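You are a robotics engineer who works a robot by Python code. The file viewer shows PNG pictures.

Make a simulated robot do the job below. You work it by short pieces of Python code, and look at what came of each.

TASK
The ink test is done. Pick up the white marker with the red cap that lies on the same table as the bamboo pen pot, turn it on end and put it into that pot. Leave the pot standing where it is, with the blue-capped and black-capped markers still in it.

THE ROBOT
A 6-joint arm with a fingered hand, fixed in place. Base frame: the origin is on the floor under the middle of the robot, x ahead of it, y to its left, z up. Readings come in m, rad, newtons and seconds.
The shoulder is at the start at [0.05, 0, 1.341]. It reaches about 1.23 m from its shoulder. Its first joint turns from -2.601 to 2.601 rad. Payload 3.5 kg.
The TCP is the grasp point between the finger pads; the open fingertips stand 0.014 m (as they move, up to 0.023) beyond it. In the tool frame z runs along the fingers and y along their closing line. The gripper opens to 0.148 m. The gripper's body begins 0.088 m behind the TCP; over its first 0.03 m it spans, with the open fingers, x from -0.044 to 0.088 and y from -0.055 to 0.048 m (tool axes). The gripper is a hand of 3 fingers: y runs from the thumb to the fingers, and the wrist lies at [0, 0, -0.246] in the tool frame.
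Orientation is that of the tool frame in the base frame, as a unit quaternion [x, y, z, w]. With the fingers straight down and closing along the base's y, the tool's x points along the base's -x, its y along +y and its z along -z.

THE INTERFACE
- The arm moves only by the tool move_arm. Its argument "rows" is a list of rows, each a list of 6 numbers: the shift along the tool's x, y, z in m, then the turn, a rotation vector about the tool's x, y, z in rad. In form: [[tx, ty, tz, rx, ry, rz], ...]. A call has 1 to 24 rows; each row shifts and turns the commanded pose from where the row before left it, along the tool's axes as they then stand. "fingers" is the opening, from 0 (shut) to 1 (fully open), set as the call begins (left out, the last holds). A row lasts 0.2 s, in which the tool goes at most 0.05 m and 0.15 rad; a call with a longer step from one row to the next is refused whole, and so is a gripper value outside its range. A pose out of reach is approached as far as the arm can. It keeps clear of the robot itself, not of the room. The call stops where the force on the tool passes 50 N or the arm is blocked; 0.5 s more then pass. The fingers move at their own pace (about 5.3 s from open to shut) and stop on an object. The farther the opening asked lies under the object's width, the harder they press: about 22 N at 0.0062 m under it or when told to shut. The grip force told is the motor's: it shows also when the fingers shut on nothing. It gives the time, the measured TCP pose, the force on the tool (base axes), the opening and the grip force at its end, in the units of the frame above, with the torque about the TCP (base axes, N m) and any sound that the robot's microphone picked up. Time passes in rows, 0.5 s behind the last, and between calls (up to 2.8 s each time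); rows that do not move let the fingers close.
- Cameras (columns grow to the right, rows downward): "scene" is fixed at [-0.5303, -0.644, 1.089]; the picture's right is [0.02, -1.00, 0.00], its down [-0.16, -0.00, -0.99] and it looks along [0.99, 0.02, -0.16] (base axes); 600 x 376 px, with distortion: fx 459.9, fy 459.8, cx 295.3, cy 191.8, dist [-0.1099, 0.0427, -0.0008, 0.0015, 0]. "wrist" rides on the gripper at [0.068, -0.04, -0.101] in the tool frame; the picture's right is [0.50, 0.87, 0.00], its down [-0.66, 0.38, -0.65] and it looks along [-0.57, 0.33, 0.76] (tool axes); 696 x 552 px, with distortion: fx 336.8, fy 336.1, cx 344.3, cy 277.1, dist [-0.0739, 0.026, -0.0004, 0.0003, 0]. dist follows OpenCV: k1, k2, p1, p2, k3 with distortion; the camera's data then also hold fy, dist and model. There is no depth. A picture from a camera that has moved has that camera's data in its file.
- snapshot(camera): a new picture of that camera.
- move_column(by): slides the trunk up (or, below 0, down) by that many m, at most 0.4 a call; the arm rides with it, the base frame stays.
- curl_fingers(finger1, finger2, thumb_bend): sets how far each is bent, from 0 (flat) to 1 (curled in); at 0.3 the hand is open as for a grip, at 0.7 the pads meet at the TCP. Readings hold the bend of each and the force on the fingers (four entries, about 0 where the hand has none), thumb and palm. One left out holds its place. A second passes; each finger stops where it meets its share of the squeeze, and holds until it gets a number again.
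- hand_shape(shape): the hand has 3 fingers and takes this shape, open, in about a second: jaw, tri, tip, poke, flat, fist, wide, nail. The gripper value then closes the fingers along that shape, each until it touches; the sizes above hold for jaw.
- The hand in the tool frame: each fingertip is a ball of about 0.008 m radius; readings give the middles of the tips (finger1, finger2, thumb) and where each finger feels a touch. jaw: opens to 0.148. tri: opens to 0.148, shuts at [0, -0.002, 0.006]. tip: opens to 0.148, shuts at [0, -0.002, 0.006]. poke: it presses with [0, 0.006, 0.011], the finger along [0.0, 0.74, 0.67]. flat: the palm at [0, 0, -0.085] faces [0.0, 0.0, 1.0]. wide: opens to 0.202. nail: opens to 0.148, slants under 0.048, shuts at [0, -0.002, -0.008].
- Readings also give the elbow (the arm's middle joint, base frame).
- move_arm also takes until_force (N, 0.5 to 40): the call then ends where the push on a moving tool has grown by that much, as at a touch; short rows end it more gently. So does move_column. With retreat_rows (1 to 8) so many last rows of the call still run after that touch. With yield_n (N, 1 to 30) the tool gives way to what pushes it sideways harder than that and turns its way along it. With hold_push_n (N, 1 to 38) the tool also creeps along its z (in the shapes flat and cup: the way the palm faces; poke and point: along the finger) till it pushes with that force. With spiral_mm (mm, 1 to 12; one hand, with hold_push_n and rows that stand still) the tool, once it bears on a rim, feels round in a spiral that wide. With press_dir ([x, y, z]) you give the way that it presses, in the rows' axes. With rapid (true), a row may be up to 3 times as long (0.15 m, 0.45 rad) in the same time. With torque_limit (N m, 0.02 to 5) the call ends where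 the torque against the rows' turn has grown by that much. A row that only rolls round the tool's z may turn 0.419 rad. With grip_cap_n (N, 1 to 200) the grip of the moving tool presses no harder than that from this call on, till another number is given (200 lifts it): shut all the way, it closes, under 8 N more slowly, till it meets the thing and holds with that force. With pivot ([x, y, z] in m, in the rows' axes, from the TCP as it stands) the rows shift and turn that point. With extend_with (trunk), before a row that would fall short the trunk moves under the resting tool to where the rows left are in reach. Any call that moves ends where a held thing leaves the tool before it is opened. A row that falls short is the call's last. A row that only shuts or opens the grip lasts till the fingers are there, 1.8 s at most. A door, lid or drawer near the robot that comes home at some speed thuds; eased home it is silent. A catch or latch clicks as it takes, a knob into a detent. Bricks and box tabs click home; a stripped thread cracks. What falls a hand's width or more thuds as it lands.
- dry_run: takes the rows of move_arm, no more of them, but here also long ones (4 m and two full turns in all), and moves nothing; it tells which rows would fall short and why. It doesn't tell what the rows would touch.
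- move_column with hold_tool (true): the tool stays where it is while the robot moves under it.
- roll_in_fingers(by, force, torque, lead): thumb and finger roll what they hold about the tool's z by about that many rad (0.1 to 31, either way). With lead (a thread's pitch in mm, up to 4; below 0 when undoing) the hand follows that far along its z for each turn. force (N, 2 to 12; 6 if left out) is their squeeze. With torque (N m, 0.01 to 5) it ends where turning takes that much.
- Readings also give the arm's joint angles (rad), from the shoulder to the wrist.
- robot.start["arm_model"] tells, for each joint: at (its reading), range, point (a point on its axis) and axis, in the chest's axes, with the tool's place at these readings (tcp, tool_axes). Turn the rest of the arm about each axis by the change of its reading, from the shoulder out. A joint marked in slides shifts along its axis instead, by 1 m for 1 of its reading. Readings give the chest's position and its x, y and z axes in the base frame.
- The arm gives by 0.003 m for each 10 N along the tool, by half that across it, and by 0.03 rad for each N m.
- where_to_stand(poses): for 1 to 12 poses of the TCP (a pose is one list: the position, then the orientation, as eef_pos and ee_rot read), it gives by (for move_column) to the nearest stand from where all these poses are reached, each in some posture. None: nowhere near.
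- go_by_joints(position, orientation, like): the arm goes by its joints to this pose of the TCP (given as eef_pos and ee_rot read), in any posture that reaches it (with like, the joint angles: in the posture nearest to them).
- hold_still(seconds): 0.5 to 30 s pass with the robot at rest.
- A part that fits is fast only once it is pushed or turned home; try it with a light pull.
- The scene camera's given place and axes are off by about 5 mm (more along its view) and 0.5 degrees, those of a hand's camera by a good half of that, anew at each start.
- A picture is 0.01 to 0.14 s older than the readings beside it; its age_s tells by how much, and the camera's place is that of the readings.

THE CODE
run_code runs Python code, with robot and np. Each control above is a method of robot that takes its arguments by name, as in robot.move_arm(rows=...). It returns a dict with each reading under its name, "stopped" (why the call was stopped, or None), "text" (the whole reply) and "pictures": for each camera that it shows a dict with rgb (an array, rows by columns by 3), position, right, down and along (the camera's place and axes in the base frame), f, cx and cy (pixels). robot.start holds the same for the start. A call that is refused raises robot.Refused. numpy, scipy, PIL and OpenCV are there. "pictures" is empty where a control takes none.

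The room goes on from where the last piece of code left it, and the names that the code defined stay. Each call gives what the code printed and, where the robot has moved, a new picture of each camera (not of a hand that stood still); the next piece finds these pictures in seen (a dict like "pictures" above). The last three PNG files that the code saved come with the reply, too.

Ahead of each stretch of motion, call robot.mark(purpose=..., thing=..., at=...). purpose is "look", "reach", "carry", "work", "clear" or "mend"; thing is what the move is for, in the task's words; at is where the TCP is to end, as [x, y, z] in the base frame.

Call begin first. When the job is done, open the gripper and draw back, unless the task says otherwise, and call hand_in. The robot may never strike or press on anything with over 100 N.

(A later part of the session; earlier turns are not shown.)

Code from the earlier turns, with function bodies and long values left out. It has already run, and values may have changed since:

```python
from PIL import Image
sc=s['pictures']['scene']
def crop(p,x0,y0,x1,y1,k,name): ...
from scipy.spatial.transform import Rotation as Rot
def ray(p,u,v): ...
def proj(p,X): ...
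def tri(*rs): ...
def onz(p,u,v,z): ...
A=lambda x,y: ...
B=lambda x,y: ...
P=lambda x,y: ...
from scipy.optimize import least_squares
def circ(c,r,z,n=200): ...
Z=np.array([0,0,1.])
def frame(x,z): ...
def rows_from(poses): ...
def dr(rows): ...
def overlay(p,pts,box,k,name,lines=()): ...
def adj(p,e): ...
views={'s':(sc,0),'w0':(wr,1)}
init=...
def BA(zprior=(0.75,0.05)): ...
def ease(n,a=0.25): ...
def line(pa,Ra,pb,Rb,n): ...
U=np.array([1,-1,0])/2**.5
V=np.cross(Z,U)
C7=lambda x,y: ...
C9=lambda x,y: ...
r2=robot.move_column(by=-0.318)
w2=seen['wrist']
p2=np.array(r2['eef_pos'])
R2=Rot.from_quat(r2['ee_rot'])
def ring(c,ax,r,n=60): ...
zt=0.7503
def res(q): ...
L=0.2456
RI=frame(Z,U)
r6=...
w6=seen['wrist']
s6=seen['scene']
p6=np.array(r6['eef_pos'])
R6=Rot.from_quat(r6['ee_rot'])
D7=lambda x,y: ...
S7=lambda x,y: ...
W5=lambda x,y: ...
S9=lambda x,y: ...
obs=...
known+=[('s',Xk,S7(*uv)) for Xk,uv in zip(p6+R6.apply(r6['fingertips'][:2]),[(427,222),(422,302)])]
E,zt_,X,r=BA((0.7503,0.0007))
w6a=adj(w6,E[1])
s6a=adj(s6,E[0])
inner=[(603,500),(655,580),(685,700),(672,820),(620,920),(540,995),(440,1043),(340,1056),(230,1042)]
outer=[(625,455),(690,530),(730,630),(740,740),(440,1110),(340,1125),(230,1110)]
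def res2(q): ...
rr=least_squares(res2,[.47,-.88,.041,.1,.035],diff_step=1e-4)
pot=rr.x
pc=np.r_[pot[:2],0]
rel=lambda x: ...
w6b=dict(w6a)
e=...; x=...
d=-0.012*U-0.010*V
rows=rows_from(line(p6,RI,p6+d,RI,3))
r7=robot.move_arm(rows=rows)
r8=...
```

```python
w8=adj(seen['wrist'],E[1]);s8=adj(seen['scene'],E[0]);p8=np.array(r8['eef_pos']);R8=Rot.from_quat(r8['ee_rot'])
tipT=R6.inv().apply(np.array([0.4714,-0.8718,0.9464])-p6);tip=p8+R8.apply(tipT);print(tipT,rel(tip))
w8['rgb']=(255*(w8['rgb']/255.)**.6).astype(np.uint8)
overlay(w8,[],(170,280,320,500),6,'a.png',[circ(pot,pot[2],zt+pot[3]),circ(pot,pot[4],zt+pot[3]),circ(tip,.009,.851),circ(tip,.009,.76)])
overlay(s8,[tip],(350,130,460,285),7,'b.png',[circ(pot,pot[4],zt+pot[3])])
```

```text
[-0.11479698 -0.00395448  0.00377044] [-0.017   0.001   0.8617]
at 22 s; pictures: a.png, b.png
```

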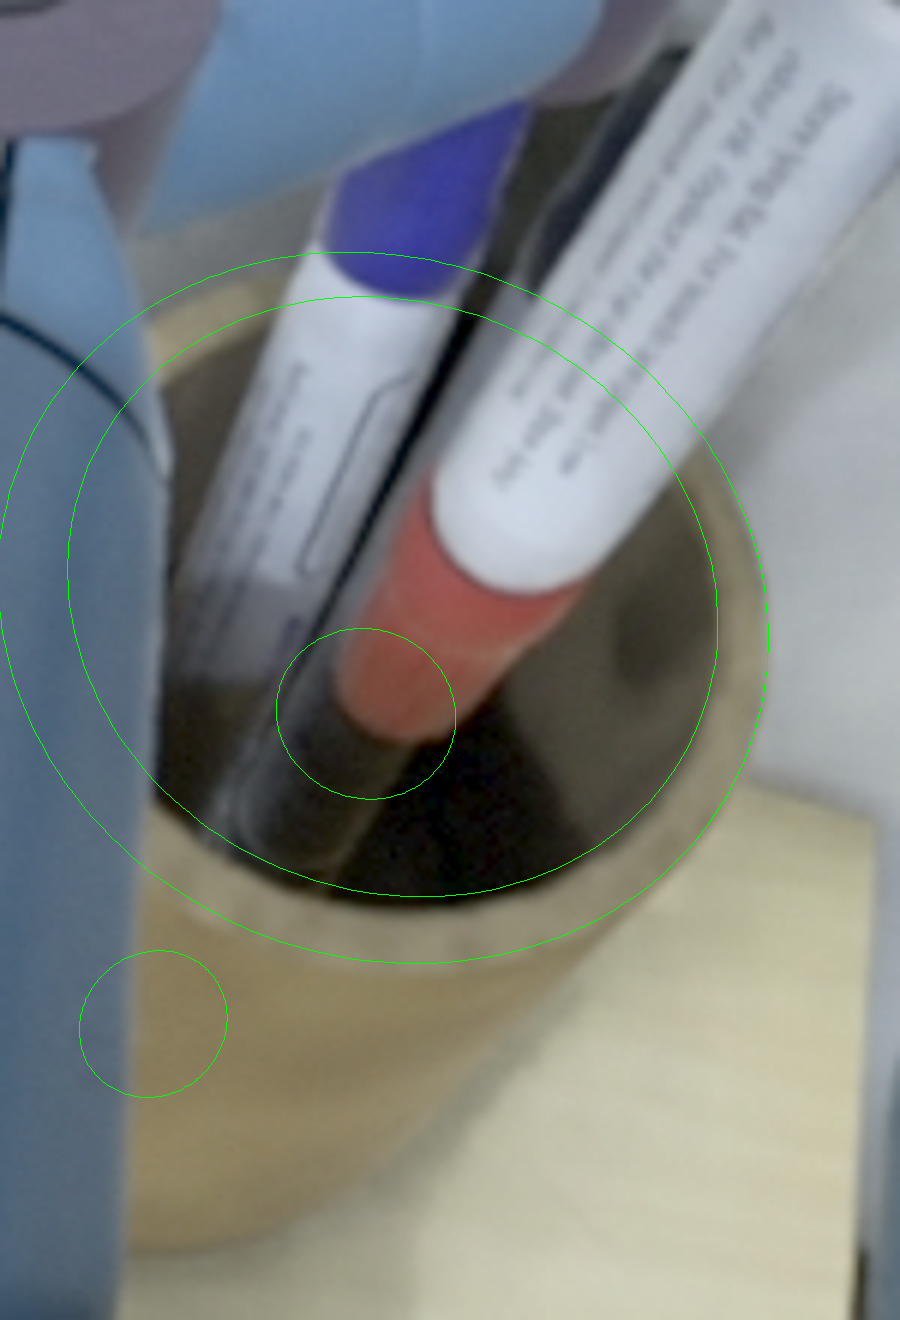

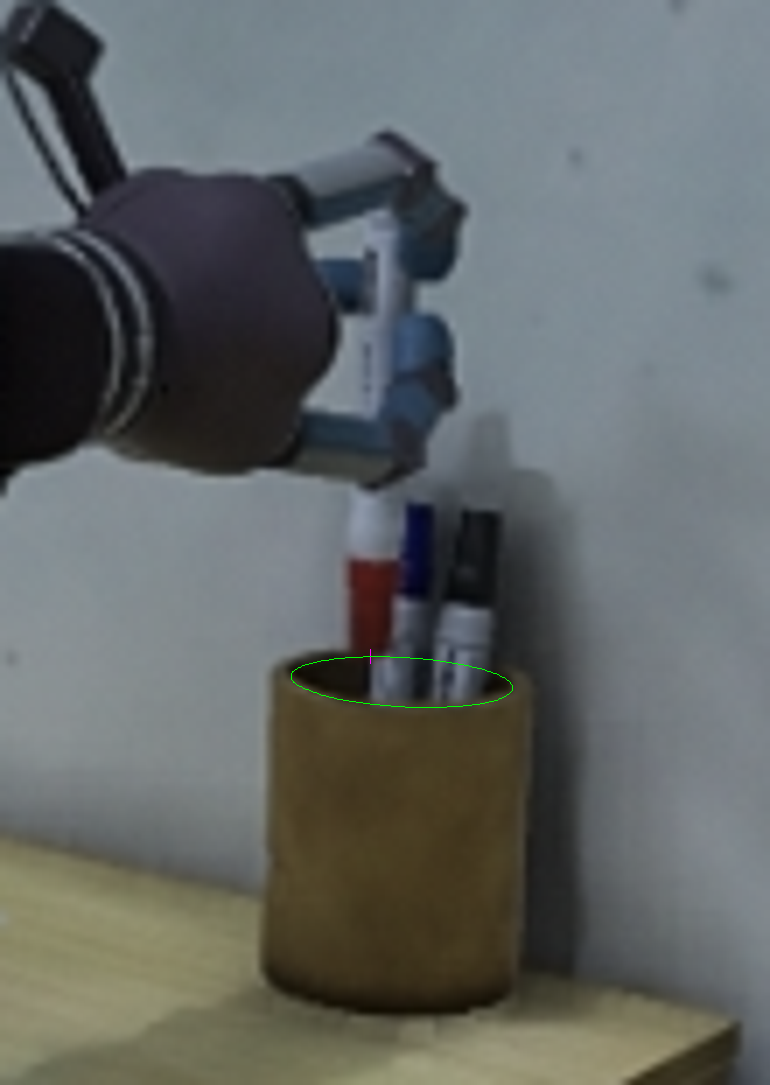

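```python
r9=robot.move_column(by=-0.074,until_force=2.5);print(r9['text'])
s9=adj(robot.snapshot(camera='scene')['pictures']['scene'],E[0])
overlay(s9,[],(350,160,460,285),8,'b.png',[circ(pot,pot[2],zt+pot[3])])
```

```text
time_s: 27.1
eef_pos: [0.4499, -0.8703, 0.9028]
ee_rot: [0.654, -0.269, 0.654, 0.269]
force: [-0.2, -0.8, -0.1]
wrist_torque: [0.0, -0.01, -0.01]
gripper_width: 0.0246
gripper_force: 10.2
shape: jaw
bend: [0.68, 0.67, 0.64]
finger forces: [4.9, 3.9, 0.1, 0.1, 8.6, 0.0]
fingertips: [[0.0109, 0.0097, 0.0028], [-0.0125, 0.0101, 0.0015], [0.0003, -0.0176, 0.0045]]
touch: [[0.011, 0.0047, 0.0041], [-0.0135, 0.004, 0.0034], [-0.0003, -0.0119, 0.0062]]
joint angles: [1.258, 0.0, 0.147, 0.147, 1.571, -0.476, 0.0]
elbow: [0.2438, -0.6043, 0.9032]
trunk travel left (down, up): [-0.417, 0.553]
chest position: [-0.0004, 0.0004, 0.9019]
chest axes: [[1.0, 0.0, 0.0], [0.0, 1.0, 0.0001], [0.0, -0.0001, 1.0]]
at 27 s; pictures: scene, wrist, b.png
```

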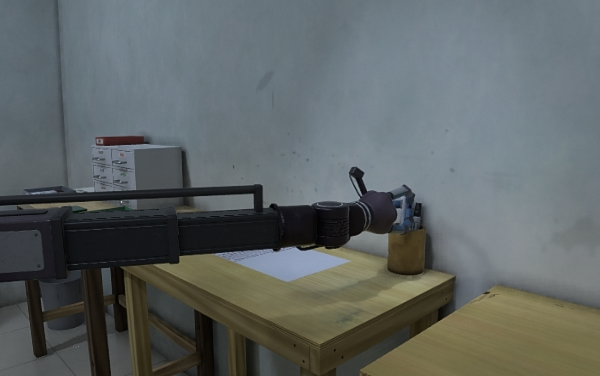

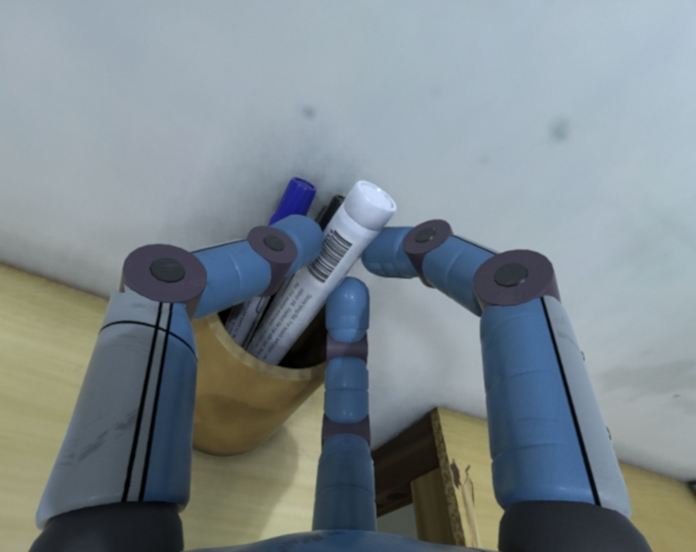

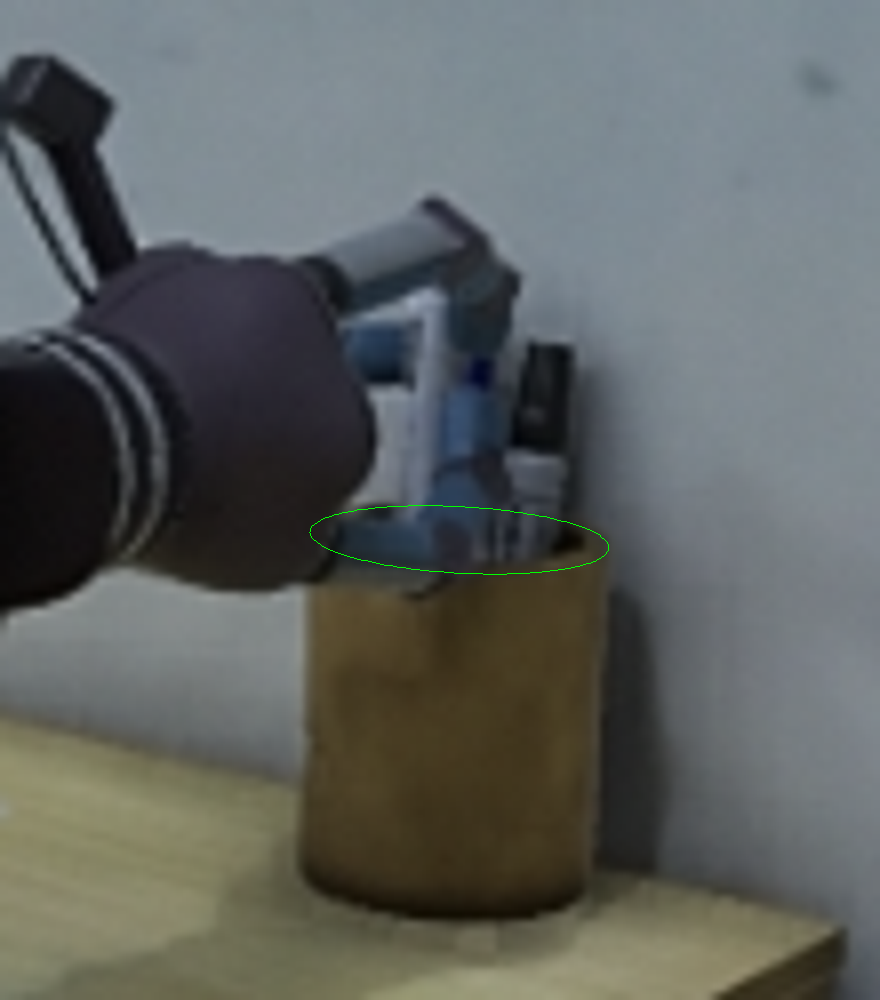

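```python
robot.mark(purpose='clear',thing='white marker with the red cap',at=r9['eef_pos'])
r10=robot.move_arm(rows=[[0,0,0,0,0,0]],fingers=0.22);print(r10['text'])
s10=adj(r10['pictures']['scene'] if r10['pictures'] else robot.snapshot(camera='scene')['pictures']['scene'],E[0])
overlay(s10,[],(350,160,460,285),8,'b.png',[circ(pot,pot[2],zt+pot[3])])
```

```text
time_s: 28.2
eef_pos: [0.45, -0.8703, 0.9029]
ee_rot: [0.653, -0.27, 0.654, 0.27]
force: [-0.4, -0.1, -0.4]
mean force: [0.01, -0.03, 0.24]
wrist_torque: [0.01, 0.0, -0.01]
gripper_width: 0.034
gripper_force: 0.0
shape: jaw
bend: [0.61, 0.61, 0.61]
finger forces: [0.1, 0.0, 0.0, 0.1, 0.0, 0.0]
fingertips: [[0.0213, 0.0126, 0.0061], [-0.0204, 0.0128, 0.0059], [-0.0001, -0.024, 0.0061]]
joint angles: [1.258, 0.0, 0.147, 0.147, 1.573, -0.476, 0.0]
elbow: [0.2438, -0.6043, 0.9032]
joints allow a turn about the tool's z of: [2.967, -2.967]
trunk travel left (down, up): [-0.417, 0.553]
chest position: [-0.0004, 0.0004, 0.9018]
chest axes: [[1.0, 0.0, 0.0001], [0.0, 1.0, 0.0001], [-0.0001, -0.0001, 1.0]]
at 28 s; pictures: scene, wrist, b.png
```

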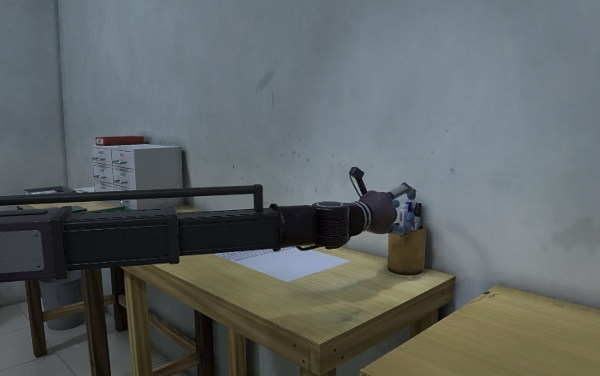

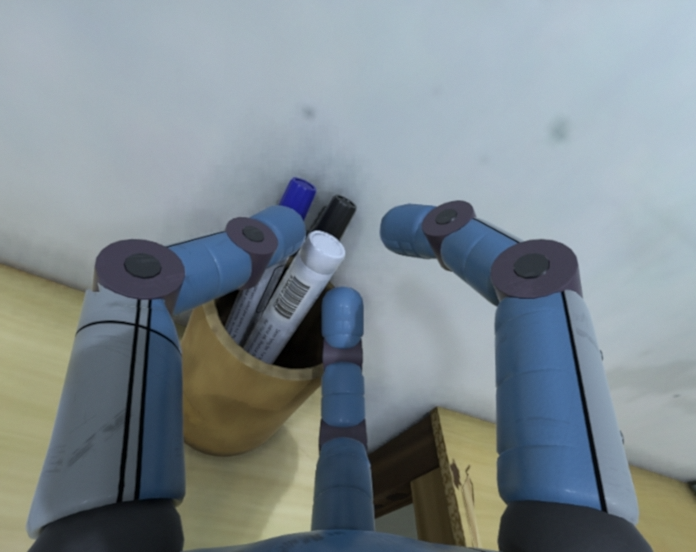

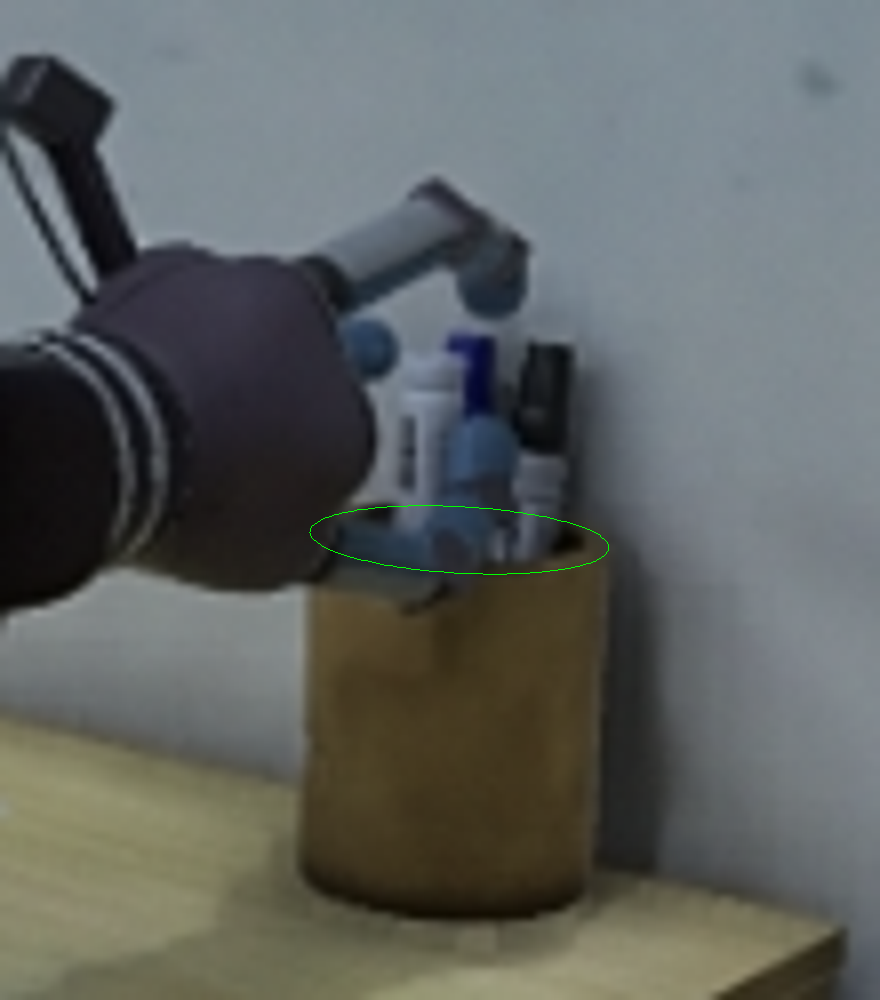

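```python
p10=np.array(r10['eef_pos']);wA=p10-L*U
Re=frame(Z,U*np.cos(.2)+Z*np.sin(.2))
poses=[(w+R.apply([0,0,L]),R) for w,R in line(wA,RI,wA-0.15*U,Re,16)]
rows=rows_from(poses);t=dr(rows);print(t,poses[6][0],poses[-1][0])
if t.startswith('every'):
    robot.mark(purpose='clear',thing='bamboo pen pot',at=[float(x) for x in poses[-1][0]])
    r11=robot.move_arm(rows=rows[:6]);print(r11['eef_pos'],r11['force'],r11['finger forces'],r11['stopped'])
    if not r11['stopped']:
        r12=robot.move_arm(rows=rows[6:],fingers=1.0);print(r12['text'])
```

```text
every row is in reach [ 0.41425888 -0.83455888  0.91926121] [ 0.34047224 -0.76077224  0.95169319]
[0.4154, -0.8344, 0.9184] [0.0, 0.2, -0.3] [0.1, 0.0, 0.0, 0.0, 0.0, 0.0] None
time_s: 32.7
eef_pos: [0.3409, -0.7601, 0.9496]
ee_rot: [0.587, -0.241, 0.715, 0.295]
force: [-0.1, -1.0, -0.1]
wrist_torque: [-0.01, -0.01, -0.01]
gripper_width: 0.1478
gripper_force: 0.0
shape: jaw
bend: [0.29, 0.3, 0.3]
finger forces: [0.0, 0.1, 0.0, 0.0, 0.0, 0.0]
fingertips: [[0.0713, 0.0406, 0.006], [-0.0709, 0.0414, 0.0059], [0.0001, -0.0821, 0.0063]]
joint angles: [1.372, 0.0, 0.082, 0.082, 1.916, -0.618, -0.288]
elbow: [0.1504, -0.4935, 0.9007]
joints allow a turn about the tool's z of: [3.316, -2.618]
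trunk travel left (down, up): [-0.417, 0.553]
chest position: [-0.0005, 0.0005, 0.9018]
chest axes: [[1.0, 0.0, 0.0001], [0.0, 1.0, 0.0001], [-0.0001, -0.0001, 1.0]]
at 33 s; pictures: scene, wrist
```

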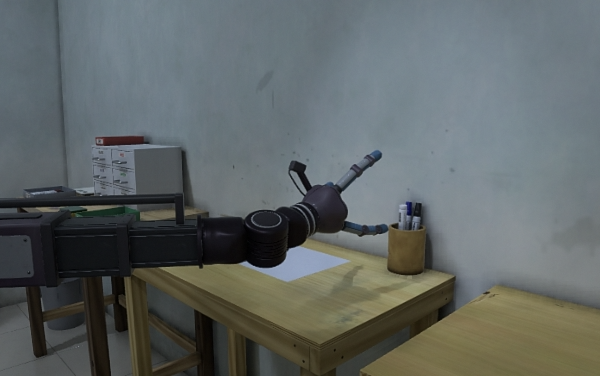

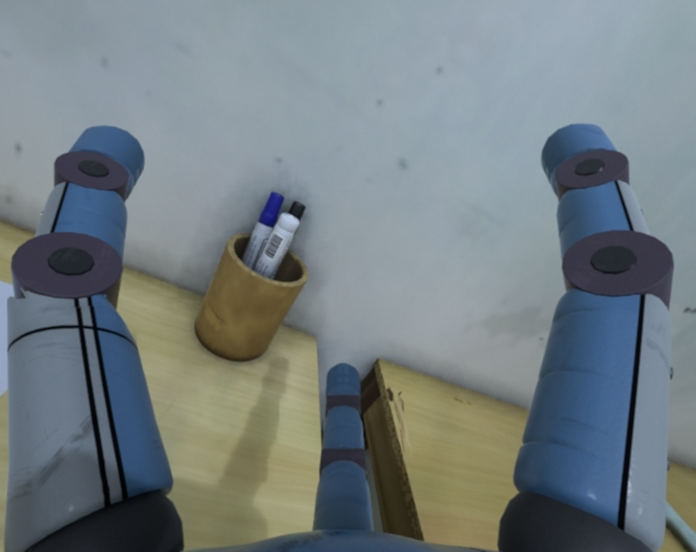

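```python
box=(375,190,445,285)
ims=[np.array(Image.fromarray(p['rgb']).crop(box).resize((560,760),Image.BICUBIC)) for p in (sc,seen['scene'])]
Image.fromarray(np.hstack(ims)).save('a.png')
overlay(adj(seen['wrist'],E[1]),[],(180,175,330,375),5,'b.png',[circ(pot,pot[2],zt+pot[3]),circ(pot,pot[2],zt)])
```

```text
at 33 s; pictures: a.png, b.png
```

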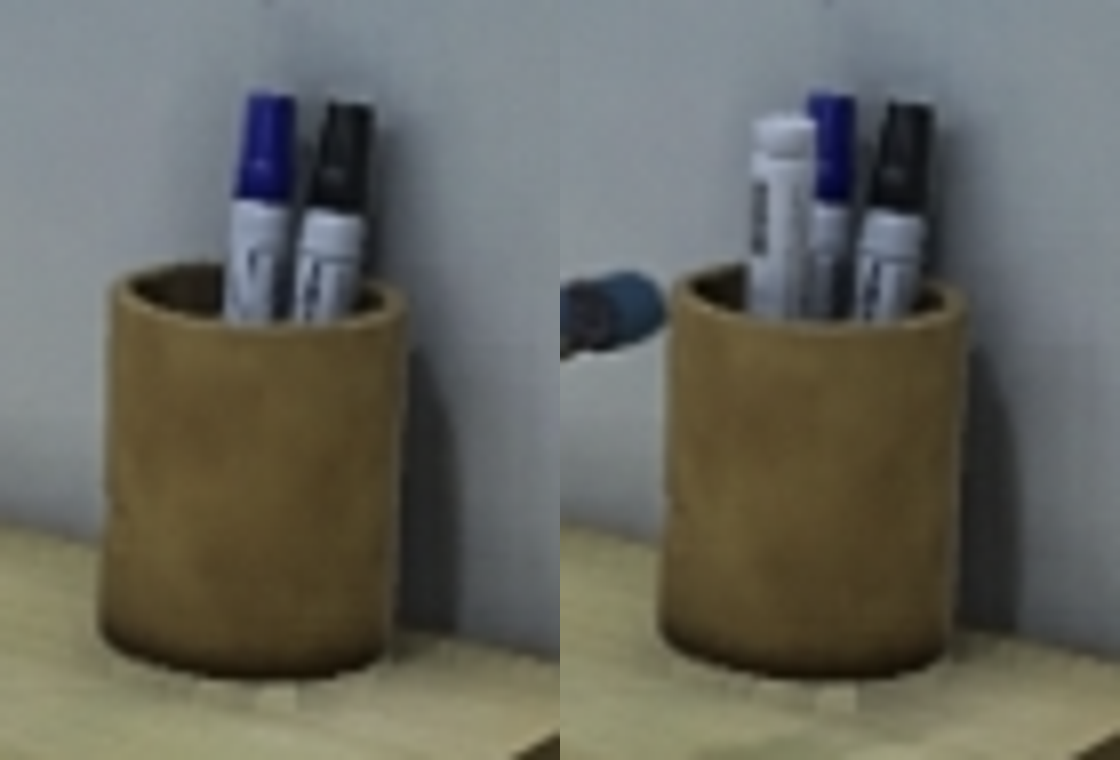

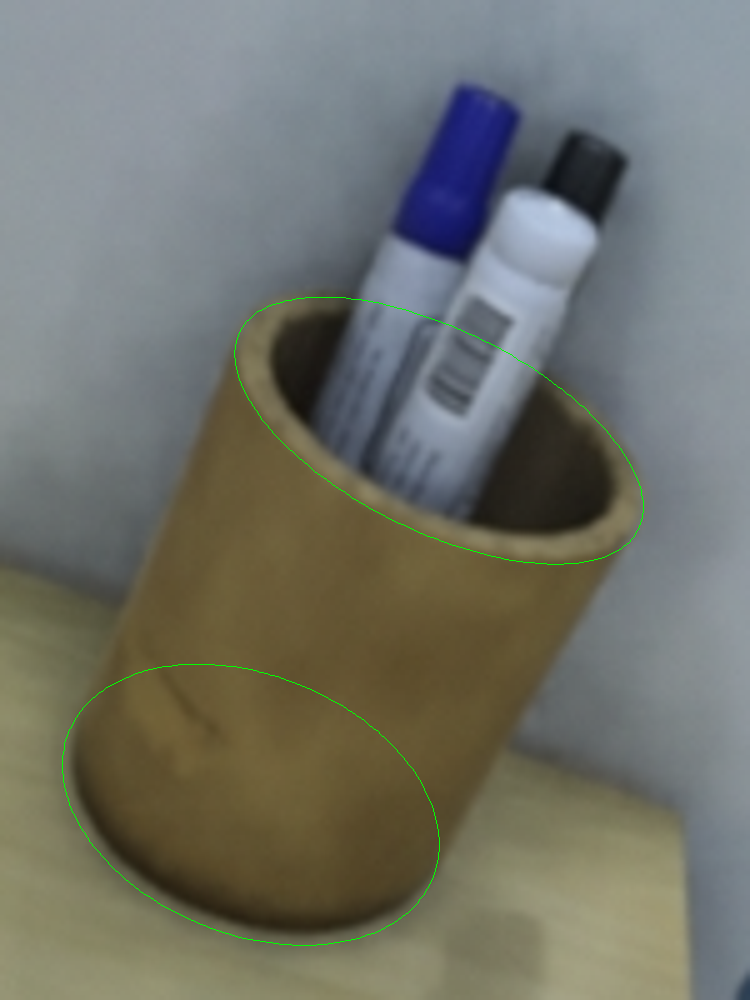

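Request:
hand_in()

```text
Handed in.
```

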